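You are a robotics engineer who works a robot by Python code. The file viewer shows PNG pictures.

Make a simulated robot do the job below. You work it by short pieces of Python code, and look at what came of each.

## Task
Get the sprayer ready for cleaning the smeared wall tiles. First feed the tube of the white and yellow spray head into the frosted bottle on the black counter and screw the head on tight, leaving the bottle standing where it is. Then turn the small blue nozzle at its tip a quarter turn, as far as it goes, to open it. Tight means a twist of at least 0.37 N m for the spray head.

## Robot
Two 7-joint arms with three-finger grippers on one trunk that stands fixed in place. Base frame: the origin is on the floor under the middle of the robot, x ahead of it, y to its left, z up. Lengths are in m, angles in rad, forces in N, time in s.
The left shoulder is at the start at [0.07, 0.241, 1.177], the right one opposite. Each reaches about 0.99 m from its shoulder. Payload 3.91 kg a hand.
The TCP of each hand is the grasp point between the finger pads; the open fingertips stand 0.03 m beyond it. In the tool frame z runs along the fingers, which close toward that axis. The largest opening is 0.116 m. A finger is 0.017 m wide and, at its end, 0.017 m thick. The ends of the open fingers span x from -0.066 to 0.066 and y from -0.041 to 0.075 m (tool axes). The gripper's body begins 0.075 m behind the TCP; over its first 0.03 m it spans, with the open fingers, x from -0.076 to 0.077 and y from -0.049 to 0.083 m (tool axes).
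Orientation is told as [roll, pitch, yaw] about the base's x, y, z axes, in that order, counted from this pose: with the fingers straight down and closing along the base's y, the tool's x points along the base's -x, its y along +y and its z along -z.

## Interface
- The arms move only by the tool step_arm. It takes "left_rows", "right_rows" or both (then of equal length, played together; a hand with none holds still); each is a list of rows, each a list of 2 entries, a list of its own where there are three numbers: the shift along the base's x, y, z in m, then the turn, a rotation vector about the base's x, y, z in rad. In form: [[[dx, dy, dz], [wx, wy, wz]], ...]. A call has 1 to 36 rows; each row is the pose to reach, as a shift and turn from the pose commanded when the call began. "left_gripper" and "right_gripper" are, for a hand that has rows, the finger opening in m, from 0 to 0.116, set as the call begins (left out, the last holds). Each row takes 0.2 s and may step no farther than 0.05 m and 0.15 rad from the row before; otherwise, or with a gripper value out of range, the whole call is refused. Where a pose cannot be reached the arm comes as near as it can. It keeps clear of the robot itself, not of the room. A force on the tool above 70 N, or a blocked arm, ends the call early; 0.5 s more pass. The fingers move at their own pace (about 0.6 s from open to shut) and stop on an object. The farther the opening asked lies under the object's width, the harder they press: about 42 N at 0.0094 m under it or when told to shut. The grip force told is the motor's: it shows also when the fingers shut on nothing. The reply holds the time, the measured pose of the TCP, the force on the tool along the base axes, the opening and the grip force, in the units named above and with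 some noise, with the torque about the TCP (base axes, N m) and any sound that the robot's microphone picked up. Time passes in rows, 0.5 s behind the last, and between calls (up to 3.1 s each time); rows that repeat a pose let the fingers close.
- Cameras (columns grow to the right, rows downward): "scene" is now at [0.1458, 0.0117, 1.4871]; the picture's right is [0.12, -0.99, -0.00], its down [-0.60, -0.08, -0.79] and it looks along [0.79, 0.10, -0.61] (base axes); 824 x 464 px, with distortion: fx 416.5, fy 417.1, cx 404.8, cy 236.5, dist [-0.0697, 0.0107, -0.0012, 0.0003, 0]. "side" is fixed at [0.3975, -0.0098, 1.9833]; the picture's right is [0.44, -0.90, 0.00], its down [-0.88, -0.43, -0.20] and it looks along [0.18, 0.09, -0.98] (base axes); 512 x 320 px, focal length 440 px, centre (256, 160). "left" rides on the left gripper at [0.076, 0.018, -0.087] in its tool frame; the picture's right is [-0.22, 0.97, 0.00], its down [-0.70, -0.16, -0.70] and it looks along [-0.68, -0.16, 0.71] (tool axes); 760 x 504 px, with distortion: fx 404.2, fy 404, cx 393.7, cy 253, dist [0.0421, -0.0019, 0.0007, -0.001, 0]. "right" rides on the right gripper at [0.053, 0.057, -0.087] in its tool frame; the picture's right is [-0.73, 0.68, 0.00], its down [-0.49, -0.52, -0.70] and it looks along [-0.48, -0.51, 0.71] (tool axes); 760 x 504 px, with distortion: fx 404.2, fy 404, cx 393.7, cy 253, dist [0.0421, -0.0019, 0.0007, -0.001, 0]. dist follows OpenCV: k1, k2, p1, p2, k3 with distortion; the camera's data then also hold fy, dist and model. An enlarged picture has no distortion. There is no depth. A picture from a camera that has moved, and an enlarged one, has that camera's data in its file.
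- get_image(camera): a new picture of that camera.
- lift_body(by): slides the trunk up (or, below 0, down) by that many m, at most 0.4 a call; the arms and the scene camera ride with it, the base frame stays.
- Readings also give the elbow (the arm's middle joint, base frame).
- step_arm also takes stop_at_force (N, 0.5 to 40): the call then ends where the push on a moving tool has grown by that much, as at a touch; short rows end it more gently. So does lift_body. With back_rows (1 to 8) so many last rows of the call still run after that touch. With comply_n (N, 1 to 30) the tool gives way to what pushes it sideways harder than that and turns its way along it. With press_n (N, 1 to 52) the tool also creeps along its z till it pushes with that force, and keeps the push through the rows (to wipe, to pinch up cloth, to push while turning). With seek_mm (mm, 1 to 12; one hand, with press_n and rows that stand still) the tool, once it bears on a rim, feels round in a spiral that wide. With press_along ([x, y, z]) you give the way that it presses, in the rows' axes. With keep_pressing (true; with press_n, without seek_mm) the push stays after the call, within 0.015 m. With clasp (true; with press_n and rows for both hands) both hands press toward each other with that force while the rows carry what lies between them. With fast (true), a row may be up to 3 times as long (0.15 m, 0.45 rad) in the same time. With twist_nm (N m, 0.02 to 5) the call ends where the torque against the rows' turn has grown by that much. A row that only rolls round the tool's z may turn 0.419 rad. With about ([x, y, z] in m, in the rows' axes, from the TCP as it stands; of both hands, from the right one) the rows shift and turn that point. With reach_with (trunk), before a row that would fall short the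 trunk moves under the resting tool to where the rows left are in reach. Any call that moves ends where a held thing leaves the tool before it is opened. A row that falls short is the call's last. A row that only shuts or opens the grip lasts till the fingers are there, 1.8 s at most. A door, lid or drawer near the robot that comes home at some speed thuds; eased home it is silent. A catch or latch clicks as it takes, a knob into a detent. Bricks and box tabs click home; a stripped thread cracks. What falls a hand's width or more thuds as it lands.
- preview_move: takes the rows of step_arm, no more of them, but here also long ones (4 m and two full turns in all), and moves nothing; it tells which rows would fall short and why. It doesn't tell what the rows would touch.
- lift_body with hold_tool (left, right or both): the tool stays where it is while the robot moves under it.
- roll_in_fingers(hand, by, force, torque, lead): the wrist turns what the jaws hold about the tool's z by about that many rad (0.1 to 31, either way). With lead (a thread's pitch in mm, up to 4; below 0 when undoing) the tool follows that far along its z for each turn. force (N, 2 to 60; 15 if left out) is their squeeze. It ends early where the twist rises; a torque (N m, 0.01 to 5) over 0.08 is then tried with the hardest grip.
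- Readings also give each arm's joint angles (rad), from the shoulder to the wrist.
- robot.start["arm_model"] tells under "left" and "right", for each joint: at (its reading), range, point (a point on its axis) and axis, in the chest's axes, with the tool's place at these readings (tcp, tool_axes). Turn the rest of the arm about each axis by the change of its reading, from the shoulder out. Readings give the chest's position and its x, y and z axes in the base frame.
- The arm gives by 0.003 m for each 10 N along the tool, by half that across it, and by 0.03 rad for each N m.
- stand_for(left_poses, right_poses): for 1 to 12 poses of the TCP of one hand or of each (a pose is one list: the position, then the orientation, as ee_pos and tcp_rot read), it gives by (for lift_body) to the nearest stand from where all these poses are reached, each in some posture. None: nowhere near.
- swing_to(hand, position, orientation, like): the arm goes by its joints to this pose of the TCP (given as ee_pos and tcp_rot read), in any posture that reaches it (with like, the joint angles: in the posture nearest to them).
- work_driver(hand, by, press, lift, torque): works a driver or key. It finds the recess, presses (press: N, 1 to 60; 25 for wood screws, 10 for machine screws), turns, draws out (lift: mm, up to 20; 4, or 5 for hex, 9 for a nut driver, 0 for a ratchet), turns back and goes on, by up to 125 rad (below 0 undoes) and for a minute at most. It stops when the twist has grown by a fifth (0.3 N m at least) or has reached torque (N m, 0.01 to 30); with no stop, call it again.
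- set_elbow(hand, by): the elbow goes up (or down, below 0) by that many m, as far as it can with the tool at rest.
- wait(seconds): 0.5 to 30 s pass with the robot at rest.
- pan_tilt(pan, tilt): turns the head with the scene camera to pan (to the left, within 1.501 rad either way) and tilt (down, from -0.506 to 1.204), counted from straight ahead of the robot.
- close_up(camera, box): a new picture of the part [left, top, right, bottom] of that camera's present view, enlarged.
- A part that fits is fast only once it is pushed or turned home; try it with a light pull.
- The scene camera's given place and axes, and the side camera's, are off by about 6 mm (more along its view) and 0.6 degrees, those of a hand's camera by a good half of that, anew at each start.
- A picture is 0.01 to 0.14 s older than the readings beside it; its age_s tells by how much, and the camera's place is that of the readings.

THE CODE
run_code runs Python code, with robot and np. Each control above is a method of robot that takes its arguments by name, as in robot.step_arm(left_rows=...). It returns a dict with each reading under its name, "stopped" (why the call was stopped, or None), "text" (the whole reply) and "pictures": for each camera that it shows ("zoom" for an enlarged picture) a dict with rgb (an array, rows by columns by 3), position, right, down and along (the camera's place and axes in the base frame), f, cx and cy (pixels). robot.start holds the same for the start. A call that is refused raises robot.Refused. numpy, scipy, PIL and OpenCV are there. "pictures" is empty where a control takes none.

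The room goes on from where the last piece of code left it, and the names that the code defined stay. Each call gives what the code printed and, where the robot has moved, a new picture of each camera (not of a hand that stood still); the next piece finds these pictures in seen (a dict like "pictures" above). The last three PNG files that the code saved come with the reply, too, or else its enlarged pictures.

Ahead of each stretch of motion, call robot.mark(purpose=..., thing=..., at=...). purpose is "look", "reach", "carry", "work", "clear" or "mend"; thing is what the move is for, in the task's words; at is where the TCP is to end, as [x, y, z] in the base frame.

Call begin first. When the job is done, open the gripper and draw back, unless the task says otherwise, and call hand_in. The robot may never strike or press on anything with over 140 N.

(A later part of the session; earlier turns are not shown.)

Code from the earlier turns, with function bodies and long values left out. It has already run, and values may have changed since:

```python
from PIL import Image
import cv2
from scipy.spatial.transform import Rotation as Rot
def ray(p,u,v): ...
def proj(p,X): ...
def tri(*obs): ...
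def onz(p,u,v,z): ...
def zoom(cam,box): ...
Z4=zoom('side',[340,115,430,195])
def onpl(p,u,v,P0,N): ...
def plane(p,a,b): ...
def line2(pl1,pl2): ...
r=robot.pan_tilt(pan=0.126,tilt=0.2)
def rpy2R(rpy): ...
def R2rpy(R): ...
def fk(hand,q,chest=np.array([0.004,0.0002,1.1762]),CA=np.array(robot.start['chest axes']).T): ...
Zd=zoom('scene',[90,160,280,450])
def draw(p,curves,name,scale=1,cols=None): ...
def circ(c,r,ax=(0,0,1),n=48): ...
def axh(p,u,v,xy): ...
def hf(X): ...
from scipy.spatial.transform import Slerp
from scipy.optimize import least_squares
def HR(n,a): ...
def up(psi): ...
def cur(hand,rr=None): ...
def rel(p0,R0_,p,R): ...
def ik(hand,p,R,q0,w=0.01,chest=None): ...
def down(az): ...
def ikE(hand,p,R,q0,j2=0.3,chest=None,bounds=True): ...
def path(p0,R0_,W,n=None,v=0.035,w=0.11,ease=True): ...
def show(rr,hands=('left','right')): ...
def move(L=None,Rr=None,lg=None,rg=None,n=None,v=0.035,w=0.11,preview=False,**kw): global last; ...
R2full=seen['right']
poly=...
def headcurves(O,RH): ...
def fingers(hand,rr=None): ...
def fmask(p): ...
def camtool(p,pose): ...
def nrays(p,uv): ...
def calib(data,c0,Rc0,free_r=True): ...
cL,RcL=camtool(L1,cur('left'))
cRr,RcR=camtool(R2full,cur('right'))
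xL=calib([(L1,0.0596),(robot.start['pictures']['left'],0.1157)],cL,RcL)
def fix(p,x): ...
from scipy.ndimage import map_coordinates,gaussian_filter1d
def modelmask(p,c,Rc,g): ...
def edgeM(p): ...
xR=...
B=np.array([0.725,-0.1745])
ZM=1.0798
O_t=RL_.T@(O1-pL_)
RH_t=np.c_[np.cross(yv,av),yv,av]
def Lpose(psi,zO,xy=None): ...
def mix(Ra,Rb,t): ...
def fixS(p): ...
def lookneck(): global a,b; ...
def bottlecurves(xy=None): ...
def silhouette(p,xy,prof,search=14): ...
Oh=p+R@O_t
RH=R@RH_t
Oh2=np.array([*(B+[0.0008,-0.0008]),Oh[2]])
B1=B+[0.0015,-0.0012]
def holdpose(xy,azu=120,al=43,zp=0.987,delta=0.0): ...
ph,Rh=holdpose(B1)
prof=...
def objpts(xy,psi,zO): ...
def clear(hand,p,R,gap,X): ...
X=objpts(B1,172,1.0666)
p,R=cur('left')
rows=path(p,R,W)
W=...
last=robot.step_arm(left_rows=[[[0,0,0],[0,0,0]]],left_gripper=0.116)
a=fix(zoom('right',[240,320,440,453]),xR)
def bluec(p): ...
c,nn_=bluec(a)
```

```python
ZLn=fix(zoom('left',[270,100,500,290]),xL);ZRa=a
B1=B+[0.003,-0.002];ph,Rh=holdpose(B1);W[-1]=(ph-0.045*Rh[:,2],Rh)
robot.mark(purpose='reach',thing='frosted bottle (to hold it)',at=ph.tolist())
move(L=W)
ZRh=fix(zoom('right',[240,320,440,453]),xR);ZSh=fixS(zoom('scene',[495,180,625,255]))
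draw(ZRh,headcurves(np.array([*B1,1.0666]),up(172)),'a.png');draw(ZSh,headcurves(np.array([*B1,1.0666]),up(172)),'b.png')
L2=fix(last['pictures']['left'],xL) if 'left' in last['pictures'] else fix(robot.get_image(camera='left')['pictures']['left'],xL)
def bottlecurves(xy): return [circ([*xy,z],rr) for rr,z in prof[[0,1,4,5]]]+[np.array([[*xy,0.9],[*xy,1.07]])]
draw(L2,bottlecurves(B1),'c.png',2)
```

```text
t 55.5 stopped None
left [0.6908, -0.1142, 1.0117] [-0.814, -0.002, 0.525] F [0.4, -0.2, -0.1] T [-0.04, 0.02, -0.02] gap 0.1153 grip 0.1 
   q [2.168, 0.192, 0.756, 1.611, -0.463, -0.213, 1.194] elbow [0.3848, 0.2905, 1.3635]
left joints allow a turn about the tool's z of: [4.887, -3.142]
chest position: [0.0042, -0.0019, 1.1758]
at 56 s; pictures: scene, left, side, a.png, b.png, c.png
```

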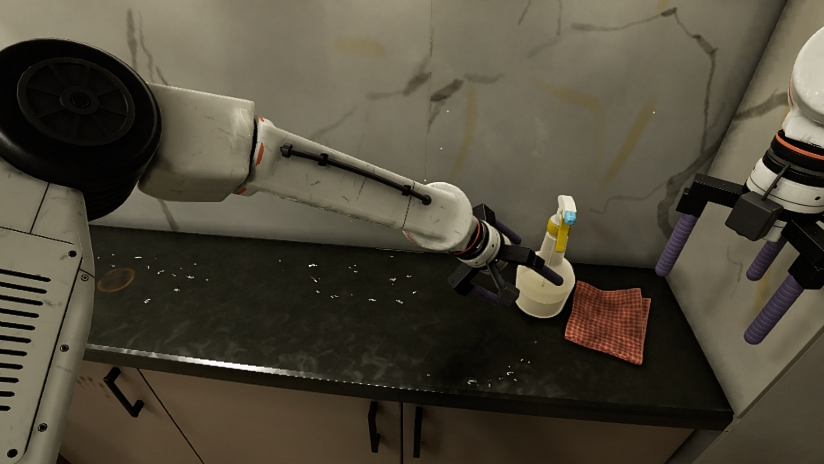

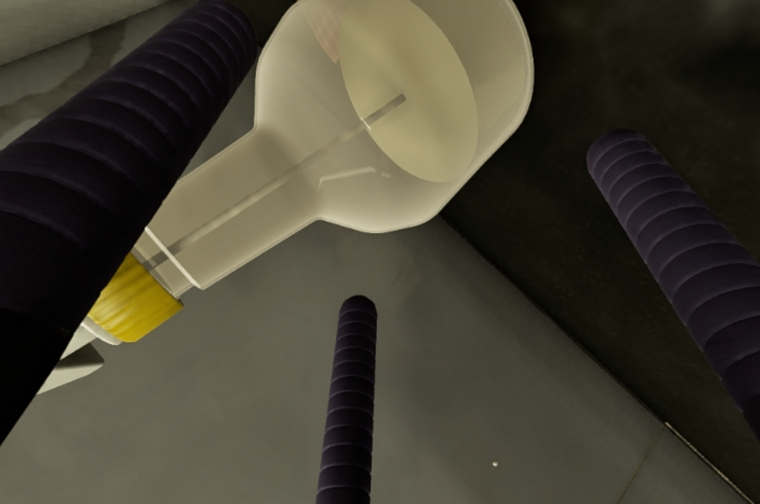

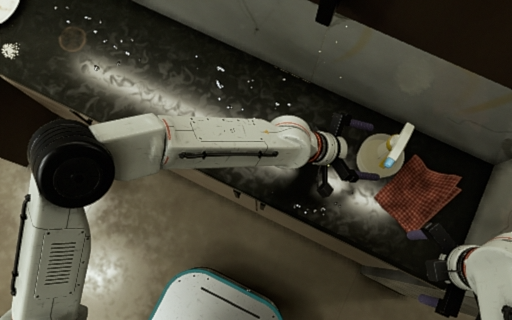

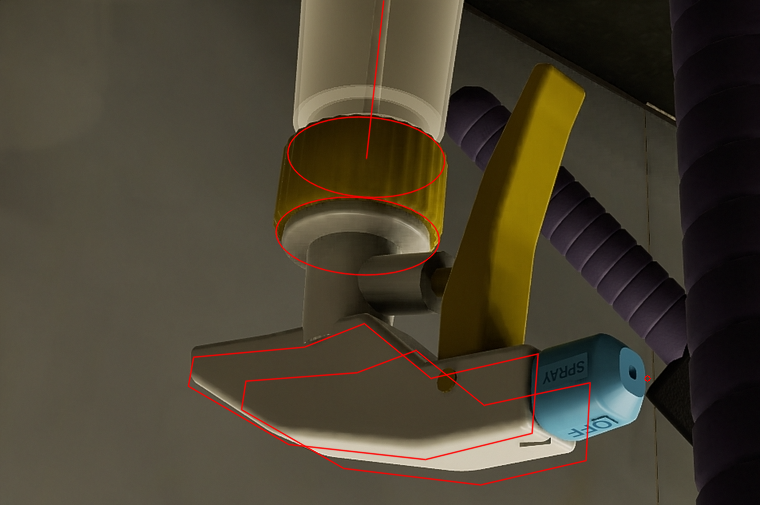

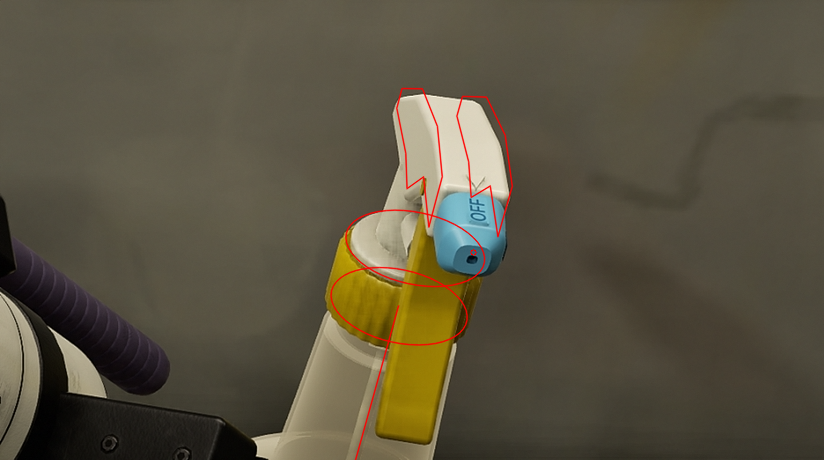

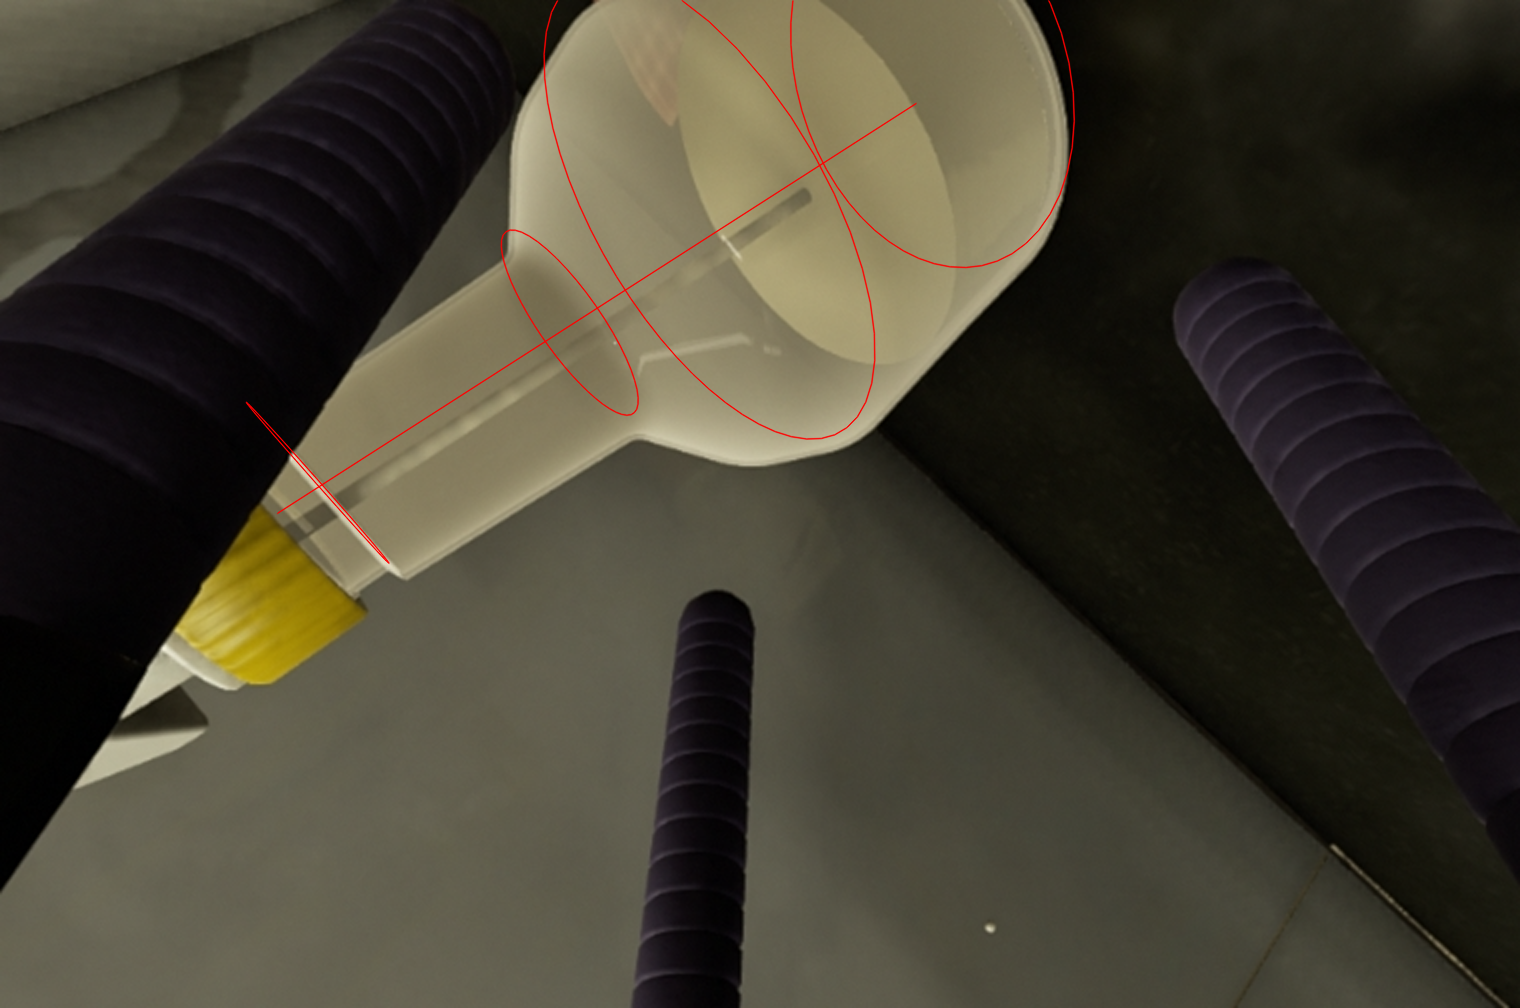

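```python
def fitb(p,pts,x0):
    zz=np.arange(0.9,1.0621,0.001);rr=np.interp(zz,prof[:,1],prof[:,0]);Rr_=[ray(p,u,v) for u,v in pts]
    def f(x):
        out=[]
        for o,d in Rr_:
            t=np.linspace(0.05,0.55,1500)[:,None];X=o+t*d;z=X[:,2]-x[2]
            e=np.linalg.norm(X[:,:2]-x[:2],axis=1)-np.interp(z,zz,rr);e=np.where(z<0.9,np.maximum(e,0.9-z),e);out.append(e.min())
        return np.r_[out,x[2]*0.3]
    s=least_squares(f,[*x0,0],loss='soft_l1',f_scale=0.0005,x_scale=0.001,diff_step=None);return s.x,np.median(abs(s.fun))
pts=np.array([(404,577),(470,537),(550,488),(625,441),(360,364),(430,314),(500,264),(680,452),(750,465),(830,451),(880,425),(950,350),(1020,277),(1058,215),(1067,140),(1055,60),(1028,5),(510,200),(514,130),(545,55),(585,8)])/2
print(fitb(L2,pts,B1))
ZT3=zoom('side',[330,110,430,190]);Image.fromarray(cv2.resize(ZT3['rgb'],None,fx=2,fy=2,interpolation=cv2.INTER_CUBIC)).save('a.png')
a=fix(zoom('right',[230,195,500,374]),xR)
draw(a,[circ(c,0.0085,c-a['position']) for c in fingers('left')]+bottlecurves(B1),'b.png',2)
print(fingers('left'))
```

```text
(array([ 0.7341, -0.1748, -0.0014]), np.float64(0.0004286845230840504))
[array([ 0.676 , -0.0884,  0.9488]), array([ 0.7596, -0.1187,  1.0211]), array([ 0.6604, -0.1761,  1.0209])]
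at 60 s; pictures: a.png, b.png
```

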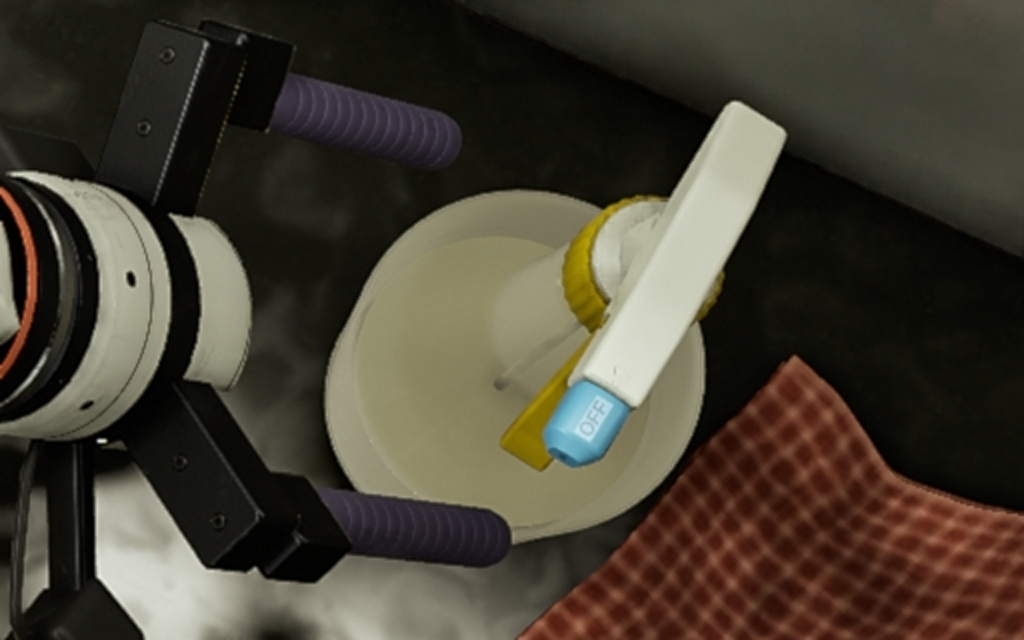

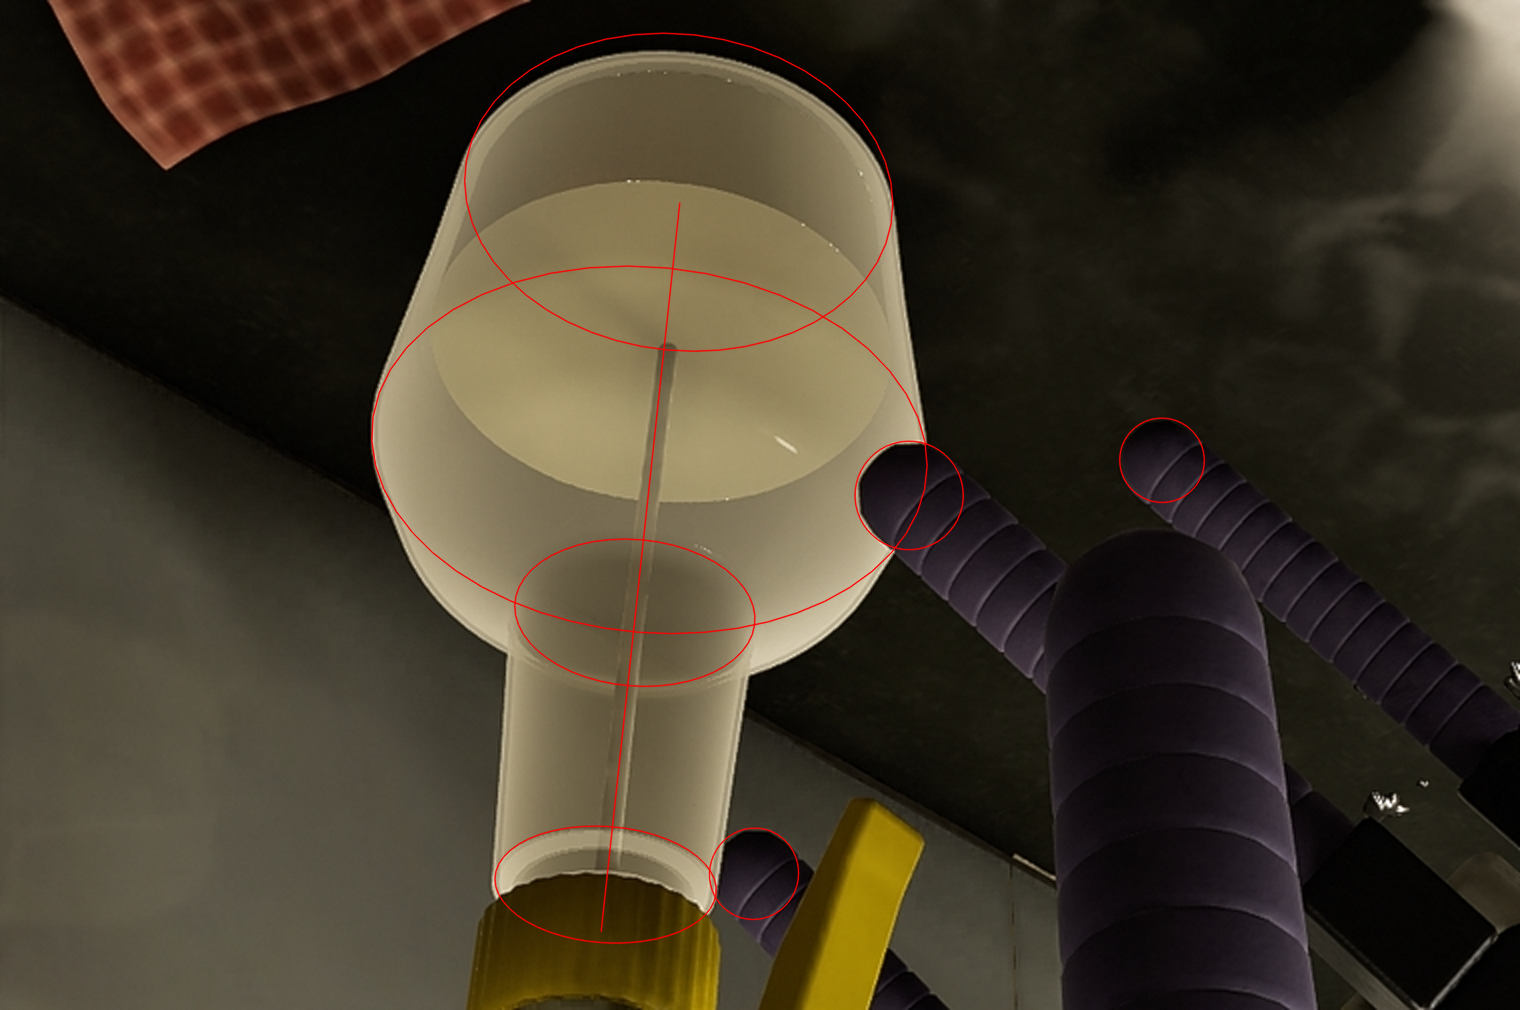

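```python
def cfit(p,pts,z):
    P=np.array([onz(p,u,v,z) for u,v in pts])[:,:2];A=np.c_[2*P,np.ones(len(P))];s=np.linalg.lstsq(A,(P**2).sum(1),rcond=None)[0];return s[:2],np.sqrt(s[2]+s[:2]@s[:2])
def rim(p,c,z,angs,r0=0.0514):
    im=cv2.GaussianBlur(p['rgb'].astype(np.float32).mean(2),(0,0),0.8);out=[]
    for an in np.radians(angs):
        rs=np.arange(r0-0.009,r0+0.009,0.0001);X=np.array([*c,z])+rs[:,None]*np.array([np.cos(an),np.sin(an),0]);q=proj(p,X)
        v=map_coordinates(im,[q[:,1],q[:,0]],order=1);out.append(q[np.argmin(gaussian_filter1d(np.gradient(v),2))])
    return cfit(p,out,z)
an=np.arange(-100,40,8)
c_old=rim(Z4,(0.725,-0.178),0.973,an);c_new=rim(ZT3,(0.728,-0.178),0.973,an);print(c_old,c_new,B+c_new[0]-c_old[0])
dT=B-c_old[0]
print('fingers',onz(ZT3,432/2,140/2,1.021)[:2]+dT,onz(ZT3,481/2,537/2,1.021)[:2]+dT)
t_=onz(ZT3,761/2,117/2,1.116);f_=onz(ZT3,608/2,384/2,1.148);print(t_[:2]+dT,f_[:2]+dT,np.degrees(np.arctan2(*(f_-t_)[1::-1])))
print('hole',tri((ZRh,633,373),(ZSh,472,259)))
print('tube',tri((a,667/2,347/2),(L2,806/2,194/2)))
```

```text
(array([ 0.7318, -0.1818]), np.float64(0.04668562152575822)) (array([ 0.7333, -0.1831]), np.float64(0.04645807629333162)) [ 0.7265 -0.1758]
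fingers [ 0.7499 -0.1146] [ 0.6508 -0.1716]
[ 0.7571 -0.1768] [ 0.6647 -0.1623] 171.09884657128322
hole (array([ 0.6542, -0.1667,  1.1389]), array([0.0009, 0.0009]))
tube (array([ 0.7303, -0.1742,  0.9404]), array([0.0009, 0.0009]))
at 60 s; pictures: none, as the robot has not moved
```

```python
F=fingers('left');dT=((F[1]+F[2])/2)[:2]-(onz(ZT3,432/2,140/2,1.021)[:2]+onz(ZT3,481/2,537/2,1.021)[:2])/2;print(dT)
print('belly',onz(ZT3,535/2,361/2,0.973)[:2]+dT,'old mouth',onz(Z4,297,118,ZM)[:2]+dT)
def fixT(p): q=dict(p);q['position']=p['position']+[*dT,0];return q
B2=np.array([0.7315,-0.1753])
draw(fixT(ZT3),bottlecurves(B2)+headcurves(np.array([*B2,1.0655]),up(172)),'a.png',2)
draw(fixT(Z4),bottlecurves(B),'b.png',2)
draw(fix(R2full,xR),bottlecurves(B),'c.png',2)
```

```text
[0.0029 0.003 ]
belly [ 0.7287 -0.1781] old mouth [ 0.7268 -0.1746]
at 60 s; pictures: a.png, b.png, c.png
```

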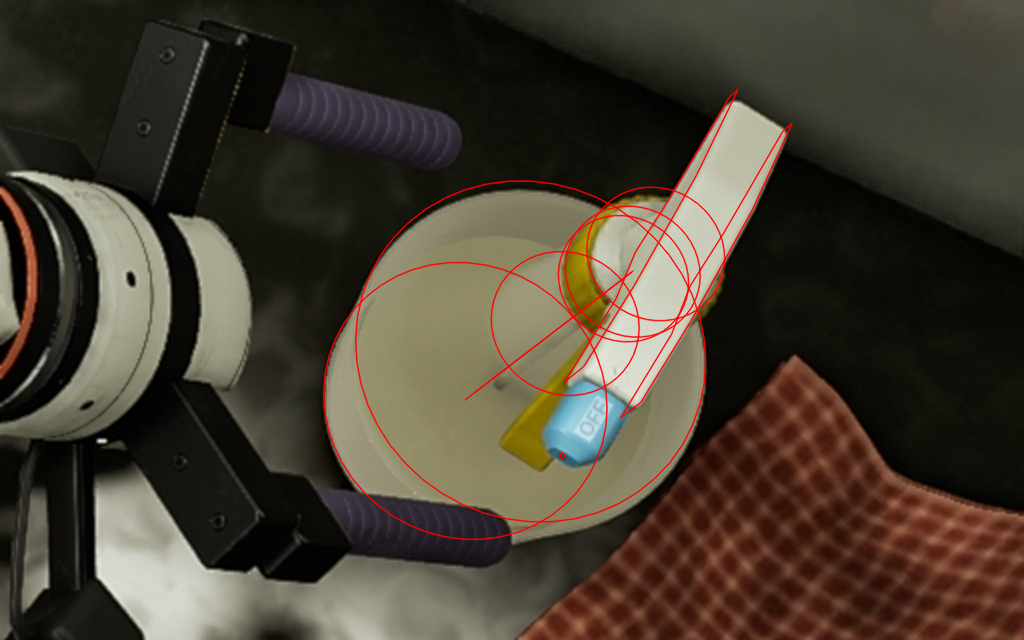

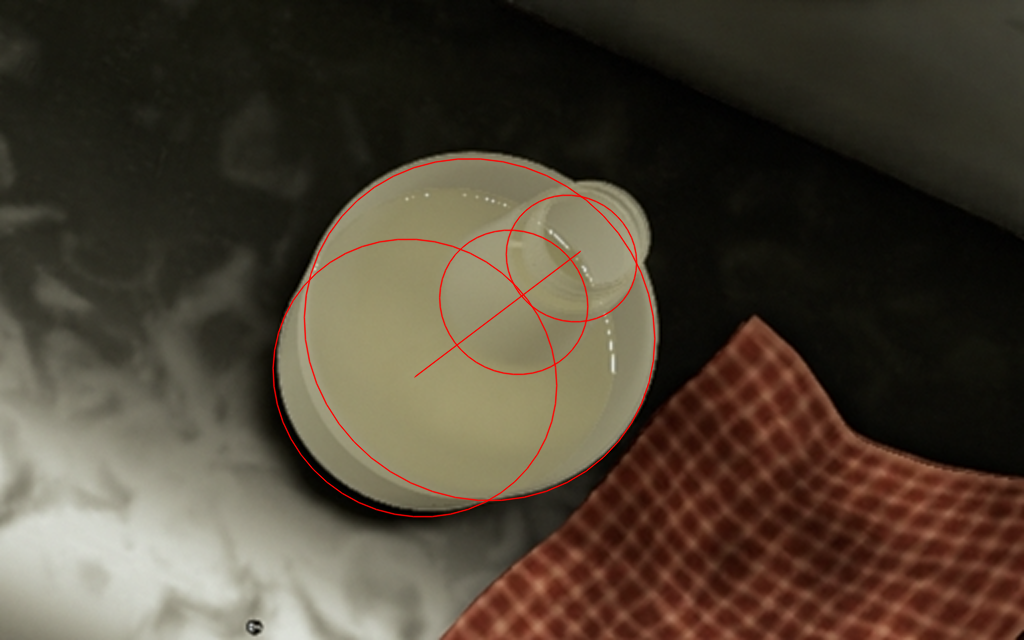

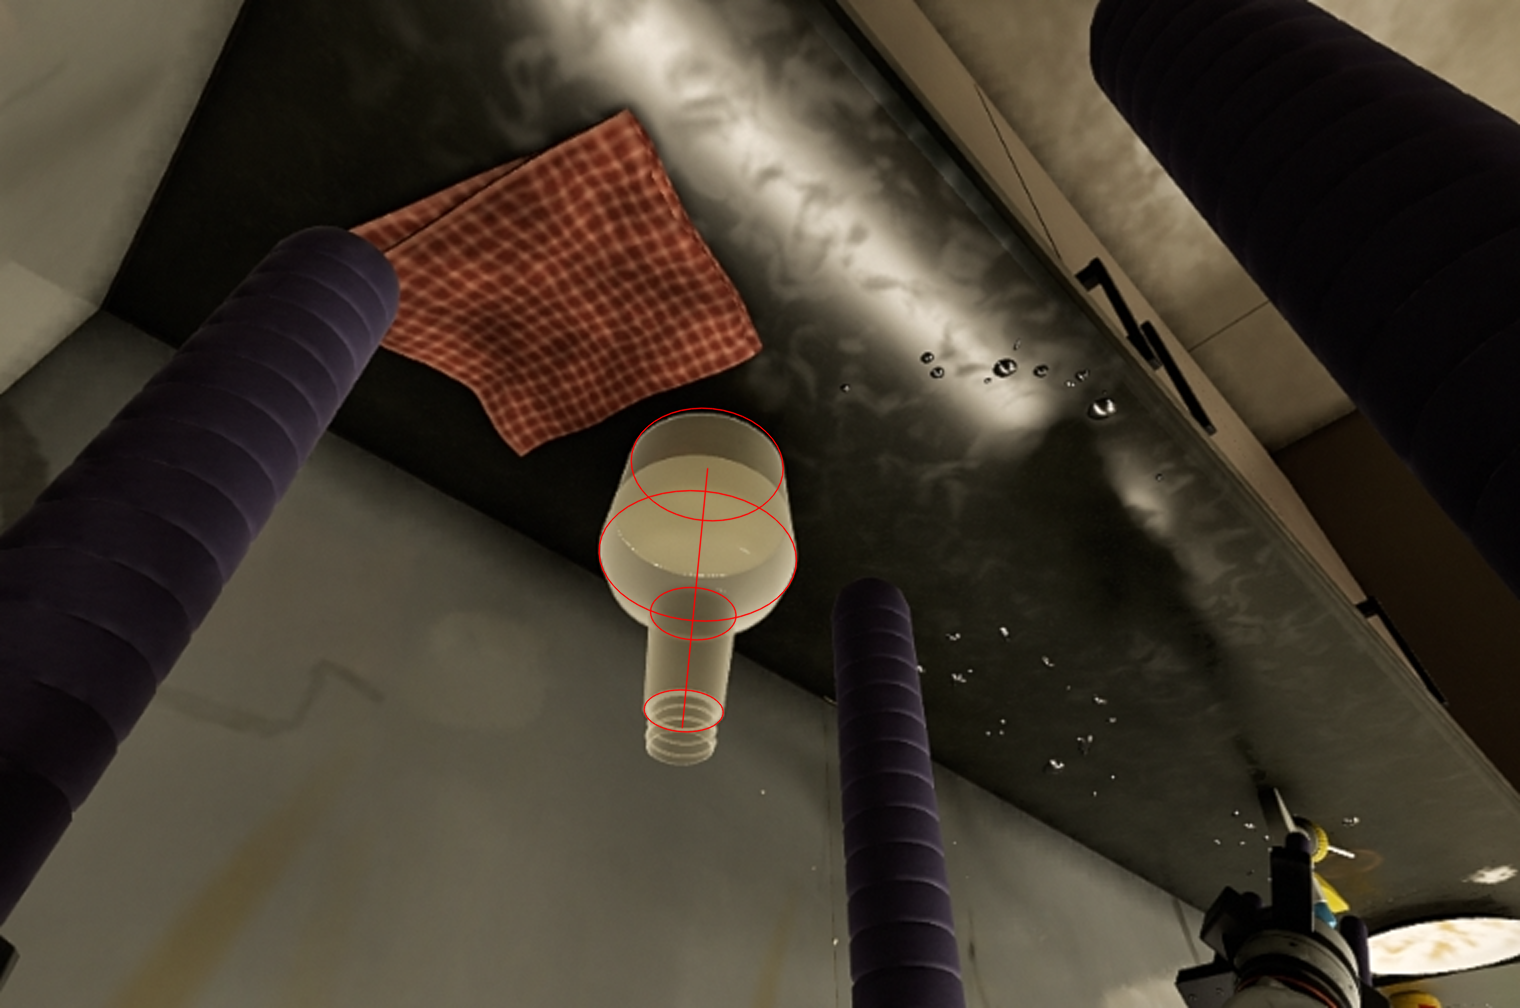

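```python
print('wall',[onz(fix(R2full,xR),u,v,0.9) for u,v in [(51,154),(250,255),(410,345)]])
B2=np.array([0.7295,-0.1755]);ph,Rh=holdpose(B2,delta=0.001)
axT=np.array([0.008,0.0053,0])
def Rpose(az,z,xy,off=None):
    off=axT if off is None else off;R=down(az);return np.array([*xy,z])-R@off,R
robot.mark(purpose='reach',thing='frosted bottle (left hand holds it) and spray head (right hand)',at=ph.tolist())
move(L=[(ph,Rh)],Rr=[(np.array([0.6,-0.262,1.2]),down(305)),Rpose(352,1.2,B2)],rg=0.06)
print(cur('left')[0]-ph)
if np.linalg.norm(last['left_force'])<6:
    last=robot.step_arm(left_rows=[[[0,0,0],[0,0,0]]],left_gripper=0.103);show(last,['left'])
```

```text
wall [array([ 0.8506, -0.4486,  0.9   ]), array([ 0.8411, -0.2415,  0.9   ]), array([0.8429, 0.047 , 0.9   ])]
t 64.0 stopped None
left [0.7105, -0.143, 0.9728] [-0.824, 0.0, 0.523] F [-0.1, -0.2, 0.7] T [0.05, 0.04, 0.01] gap 0.1153 grip 0.2 
   q [2.054, 0.115, 0.778, 1.48, -0.497, -0.206, 1.206] elbow [0.4105, 0.2608, 1.3292]
right [0.7233, -0.1668, 1.2006] [-0.001, 0.002, 2.996] F [-0.4, 0.2, 0.2] T [-0.01, 0.01, -0.02] gap 0.06 grip 0.1 
   q [2.281, 0.283, 0.838, 1.0, -0.127, -1.939, -1.901] elbow [0.3596, -0.3214, 1.3984]
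left joints allow a turn about the tool's z of: [4.887, -3.142]
right joints allow a turn about the tool's z of: [5.411, -1.92]
chest position: [0.0061, -0.0014, 1.1759]
[-0.0003  0.0001 -0.0045]
t 69.2 stopped None
left [0.7103, -0.143, 0.9725] [-0.823, -0.006, 0.524] F [-1.0, 0.3, 0.1] T [0.0, -0.07, -0.01] gap 0.1076 grip 20.9 
   q [2.056, 0.113, 0.775, 1.484, -0.501, -0.197, 1.203] elbow [0.4075, 0.2594, 1.3272]
left joints allow a turn about the tool's z of: [4.887, -3.142]
chest position: [0.0059, -0.0015, 1.1759]
at 69 s; pictures: scene, right, left, side
```

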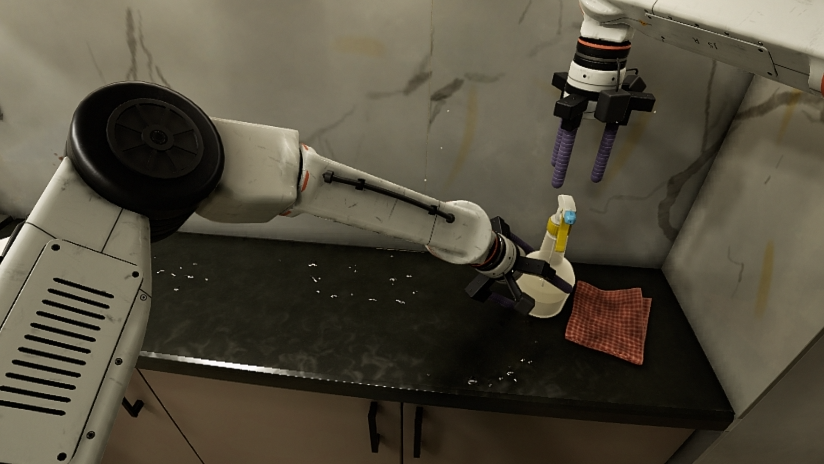

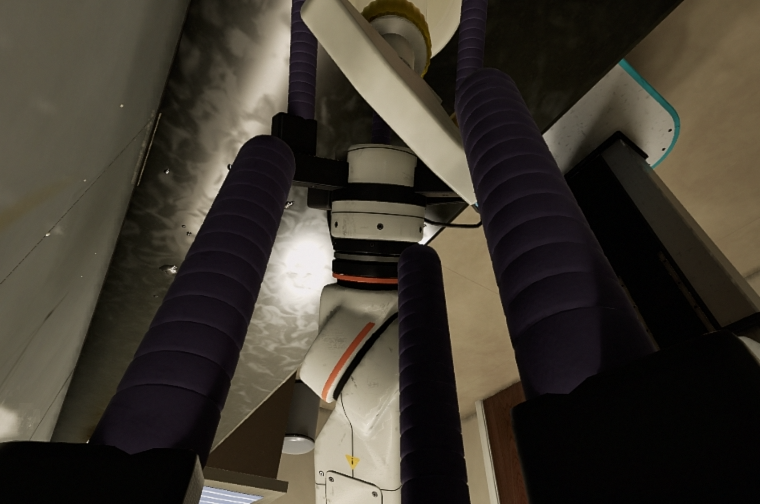

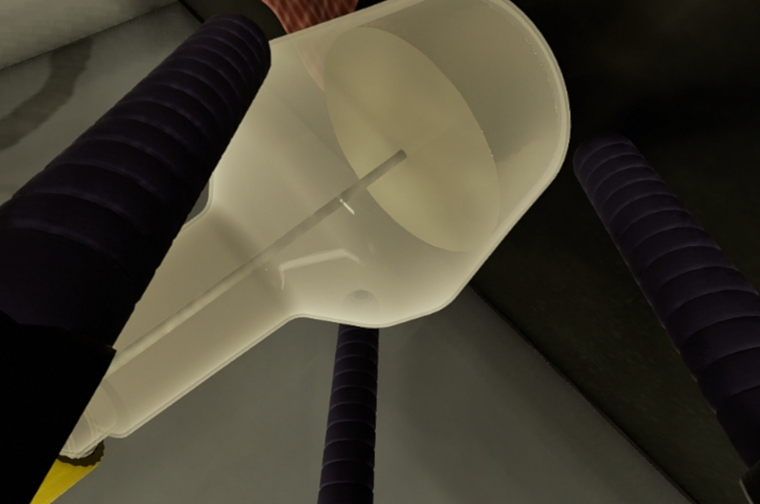

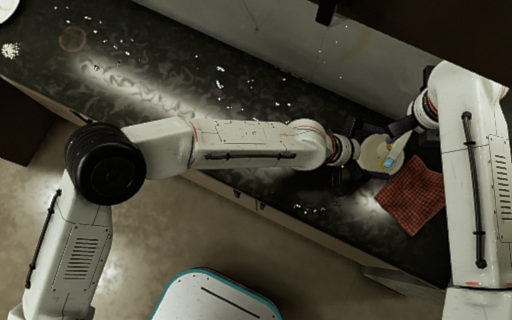

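```python
R3=fix(robot.get_image(camera='right')['pictures']['right'],xR);show(last,['right'])
a=fix(zoom('right',[230,0,560,219]),xR)
poly=[(0.0565,0.0675),(0.0565,0.0825),(0.032,0.0815),(-0.005,0.0705),(-0.039,0.050),(-0.039,0.0436),(-0.004,0.0505),(0.0127,0.050),(0.032,0.066),(0.0565,0.0675)]
draw(a,headcurves(np.array([*B2,1.065]),up(172))+[circ(c,0.0085,c-a['position']) for c in fingers('right')],'a.png',2)
b=fixS(zoom('scene',[495,160,625,250]))
draw(b,headcurves(np.array([*B2,1.065]),up(172))+[circ(c,0.0085,c-b['position']) for c in fingers('right')],'b.png',2)
```

```text
t 69.2 stopped None
right [0.7232, -0.1669, 1.2006] [-0.001, 0.002, 2.996] F [0.4, -1.2, 0.2] T [0.01, -0.01, 0.0] gap 0.06 grip 0.0 
   q [2.281, 0.283, 0.838, 1.0, -0.127, -1.939, -1.901] elbow [0.3596, -0.3214, 1.3984]
left joints allow a turn about the tool's z of: [4.887, -3.142]
chest position: [0.0059, -0.0015, 1.1759]
at 73 s; pictures: a.png, b.png
```

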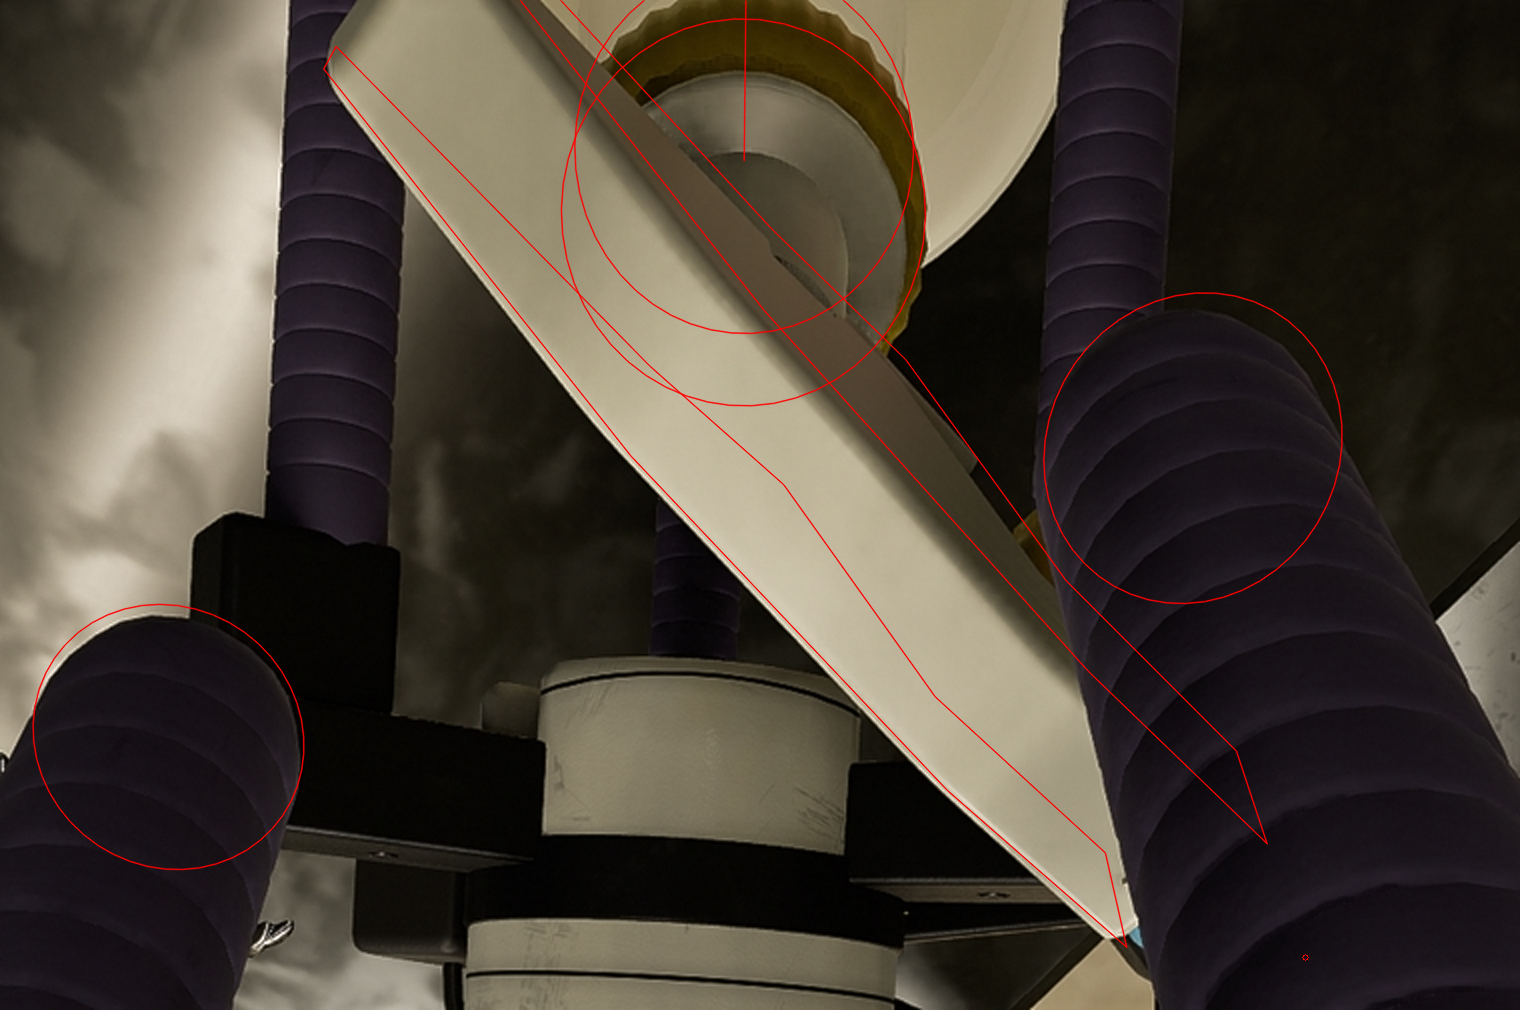

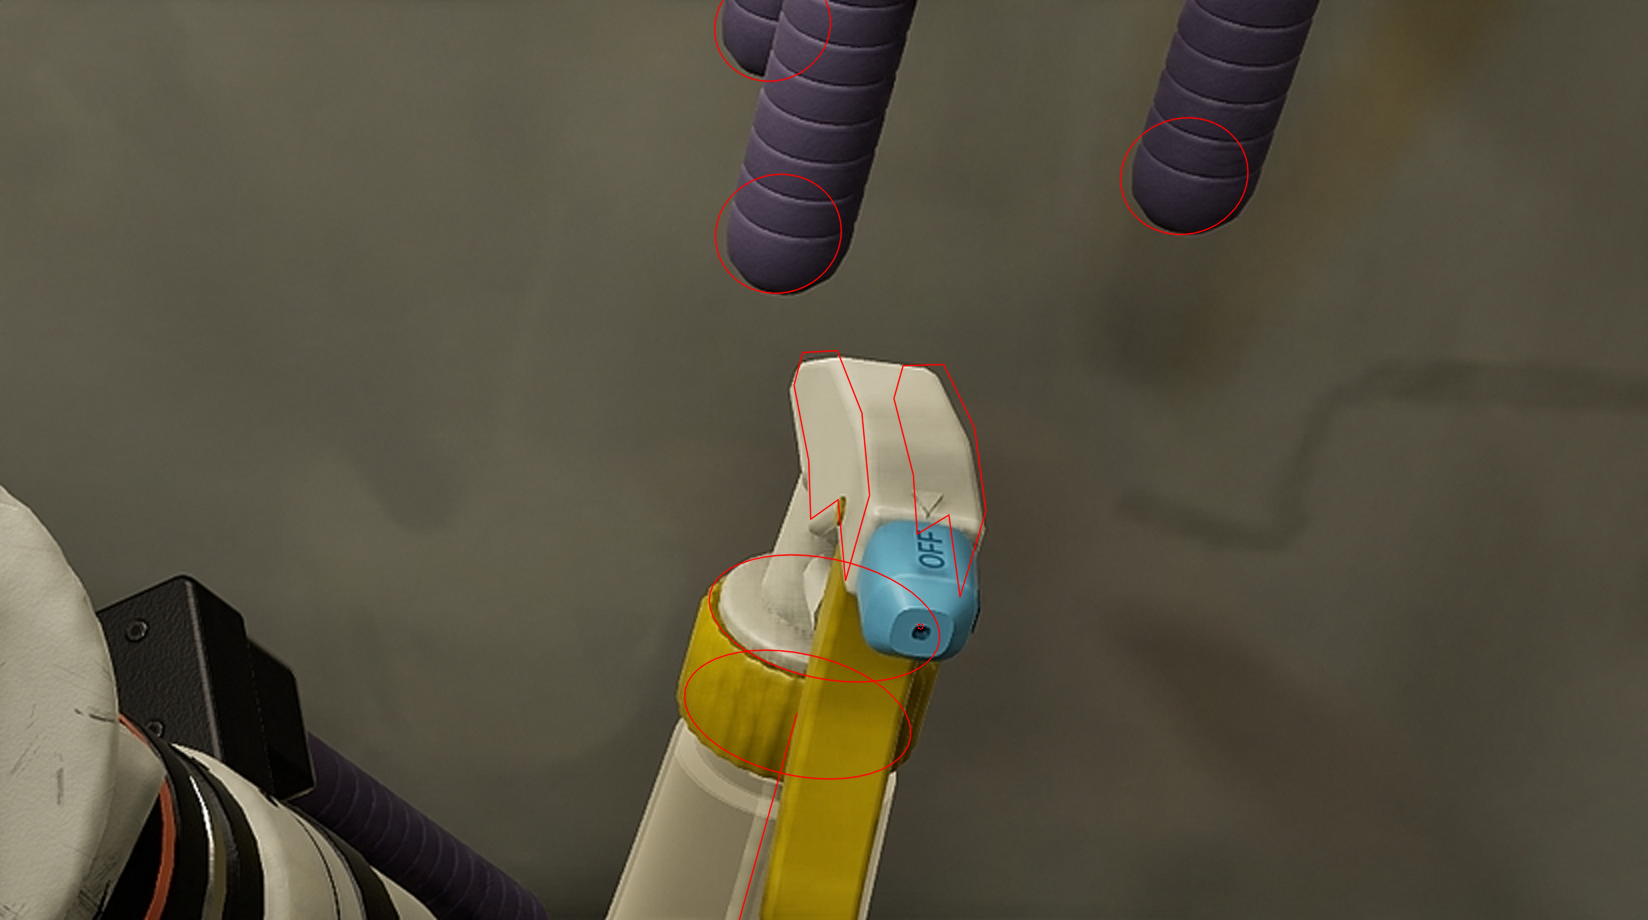

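```python
B2=np.array([0.7298,-0.1751])
cmd={'right':cur('right'),'left':cur('left')}
def go(hand,W=None,poses=None,g=None,n=None,v=0.035,w=0.11,quiet=False,**kw):
    global last
    p0,R0_=cmd[hand]
    rows=path(p0,R0_,W,n,v,w) if W else [rel(p0,R0_,*x) for x in poses]
    a={hand+'_rows':rows};t=robot.preview_move(**a)['text']
    if 'every row is in reach' not in t: raise RuntimeError(t)
    if g is not None:a[hand+'_gripper']=g
    last=robot.step_arm(**a,**kw)
    if last['stopped']:
        # commanded pose: on the rows' line, nearest to where the tool got
        pm,Rm=cur(hand);P=np.array([p0]+[p0+np.array(r_[0]) for r_ in rows]);Rs=Rot.from_rotvec([[0,0,0]]+[r_[1] for r_ in rows])*Rot.from_matrix(R0_)
        s=np.linspace(0,len(rows),len(rows)*40+1);k=np.arange(len(P));Pi=np.stack([np.interp(s,k,P[:,i]) for i in range(3)],1);Ri=Slerp(k,Rs)(s)
        i=np.argmin(np.linalg.norm(Pi-pm,axis=1)**2+(0.2*(Ri*Rot.from_matrix(Rm).inv()).magnitude())**2);cmd[hand]=(Pi[i],Ri[i].as_matrix())
    else: cmd[hand]=(p0+np.array(rows[-1][0]),Rot.from_rotvec(rows[-1][1]).as_matrix()@R0_)
    if not quiet: show(last)
    return last
def grip(hand,g,**kw): return go(hand,poses=[cmd[hand]],g=g,**kw)
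def azR():
    p,R=cur('right');return np.degrees(np.arctan2(R[1,0],R[0,0]))%360,p+R@axT
ZG=1.1425
robot.mark(purpose='reach',thing='spray head (to screw it on)',at=Rpose(352,ZG,B2)[0].tolist())
go('right',[Rpose(352,ZG,B2)],n=5,g=0.05,quiet=True);print(azR())
if np.linalg.norm(last['right_force'])<4: grip('right',0.014);print(azR())
```

```text
(np.float64(352.28840899583855), array([ 0.7289, -0.1742,  1.1432]))
t 75.5 stopped None
left [0.7103, -0.143, 0.9727] [-0.823, -0.004, 0.524] F [0.2, -0.5, 2.0] T [-0.04, -0.03, -0.01] gap 0.107 grip 20.7 
   q [2.056, 0.113, 0.775, 1.484, -0.501, -0.197, 1.203] elbow [0.4075, 0.2594, 1.3272]
right [0.722, -0.1674, 1.1431] [-0.002, 0.001, 3.005] F [-0.5, 0.3, 0.0] T [0.01, 0.02, 0.03] gap 0.0254 grip 42.0 
   q [2.236, 0.335, 0.845, 1.121, -0.255, -1.794, -1.93] elbow [0.3635, -0.3382, 1.3808]
right joints allow a turn about the tool's z of: [5.236, -1.92]
chest position: [0.0059, -0.0014, 1.1759]
(np.float64(352.1738174368124), array([ 0.7292, -0.1737,  1.1431]))
at 76 s; pictures: scene, right, side
```

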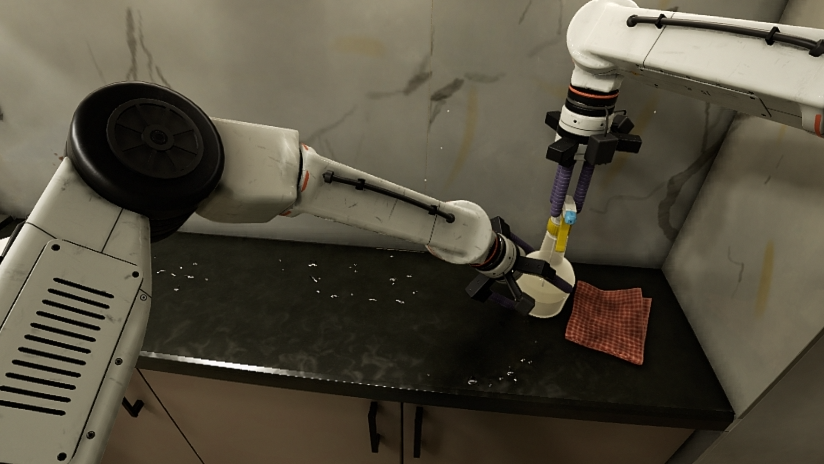

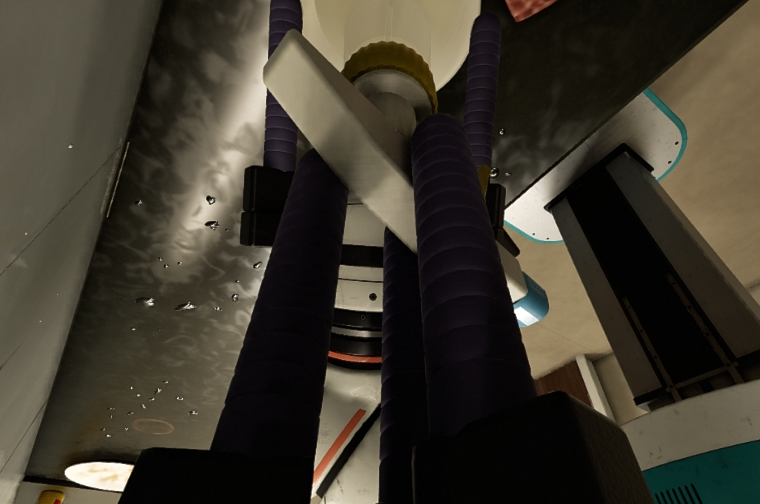

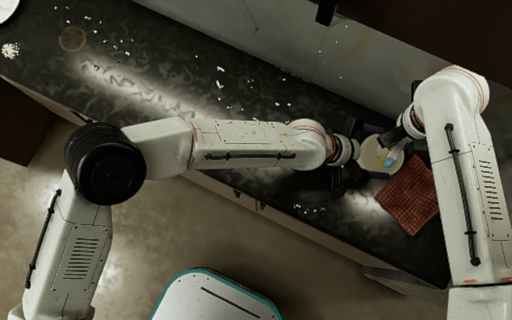

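```python
def gapviews():
    return fix(zoom('left',[30,385,210,504]),xL),fixS(zoom('scene',[505,190,615,255]))
G0=gapviews()
def stroke(a0,a1,z0,n,lead=0.0035,pre=0.0,off=None,ease=True):
    sp=np.ones(n)
    if ease and n>=5: sp[[0,-1]]=0.4;sp[[1,-2]]=0.8
    s=np.cumsum(sp)/sp.sum()
    return [Rpose(a0+(a1-a0)*t,z0-pre*min(1,(i+1)/2)+lead*(a1-a0)*t/360,B2,off) for i,t in enumerate(s)]
P=stroke(352,112,ZG,34,pre=0.001)
robot.mark(purpose='work',thing='screw the spray head onto the bottle',at=P[-1][0].tolist())
go('right',poses=P,twist_nm=0.25);print(azR())
G1=gapviews()
def cmp(G0,G1):
    Image.fromarray(np.hstack([G0[0]['rgb'],G1[0]['rgb']])).save('a.png');Image.fromarray(np.hstack([G0[1]['rgb'],G1[1]['rgb']])).save('b.png')
cmp(G0,G1)
```

```text
Traceback (most recent call last):
  File "code37", line 12, in <module>
    go('right',poses=P,twist_nm=0.25);print(azR())
    ~~^^^^^^^^^^^^^^^^^^^^^^^^^^^^^^^
  File "code36", line 9, in go
    if 'every row is in reach' not in t: raise RuntimeError(t)
                                         ^^^^^^^^^^^^^^^^^^^^^
RuntimeError: right hand would fall short: row 26, 27, 28, 29, 30, 31, 32, 33, 34 (row 26: joint 6, 7 at its end (1 is at the shoulder); short by 0.001 m and 1.152 rad; another posture of the arm reaches the last pose; with reach_with the robot looks for a place from which the rows are in reach)
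at 79 s; pictures: scene, side, 086_zoom.png, 087_zoom.png
```

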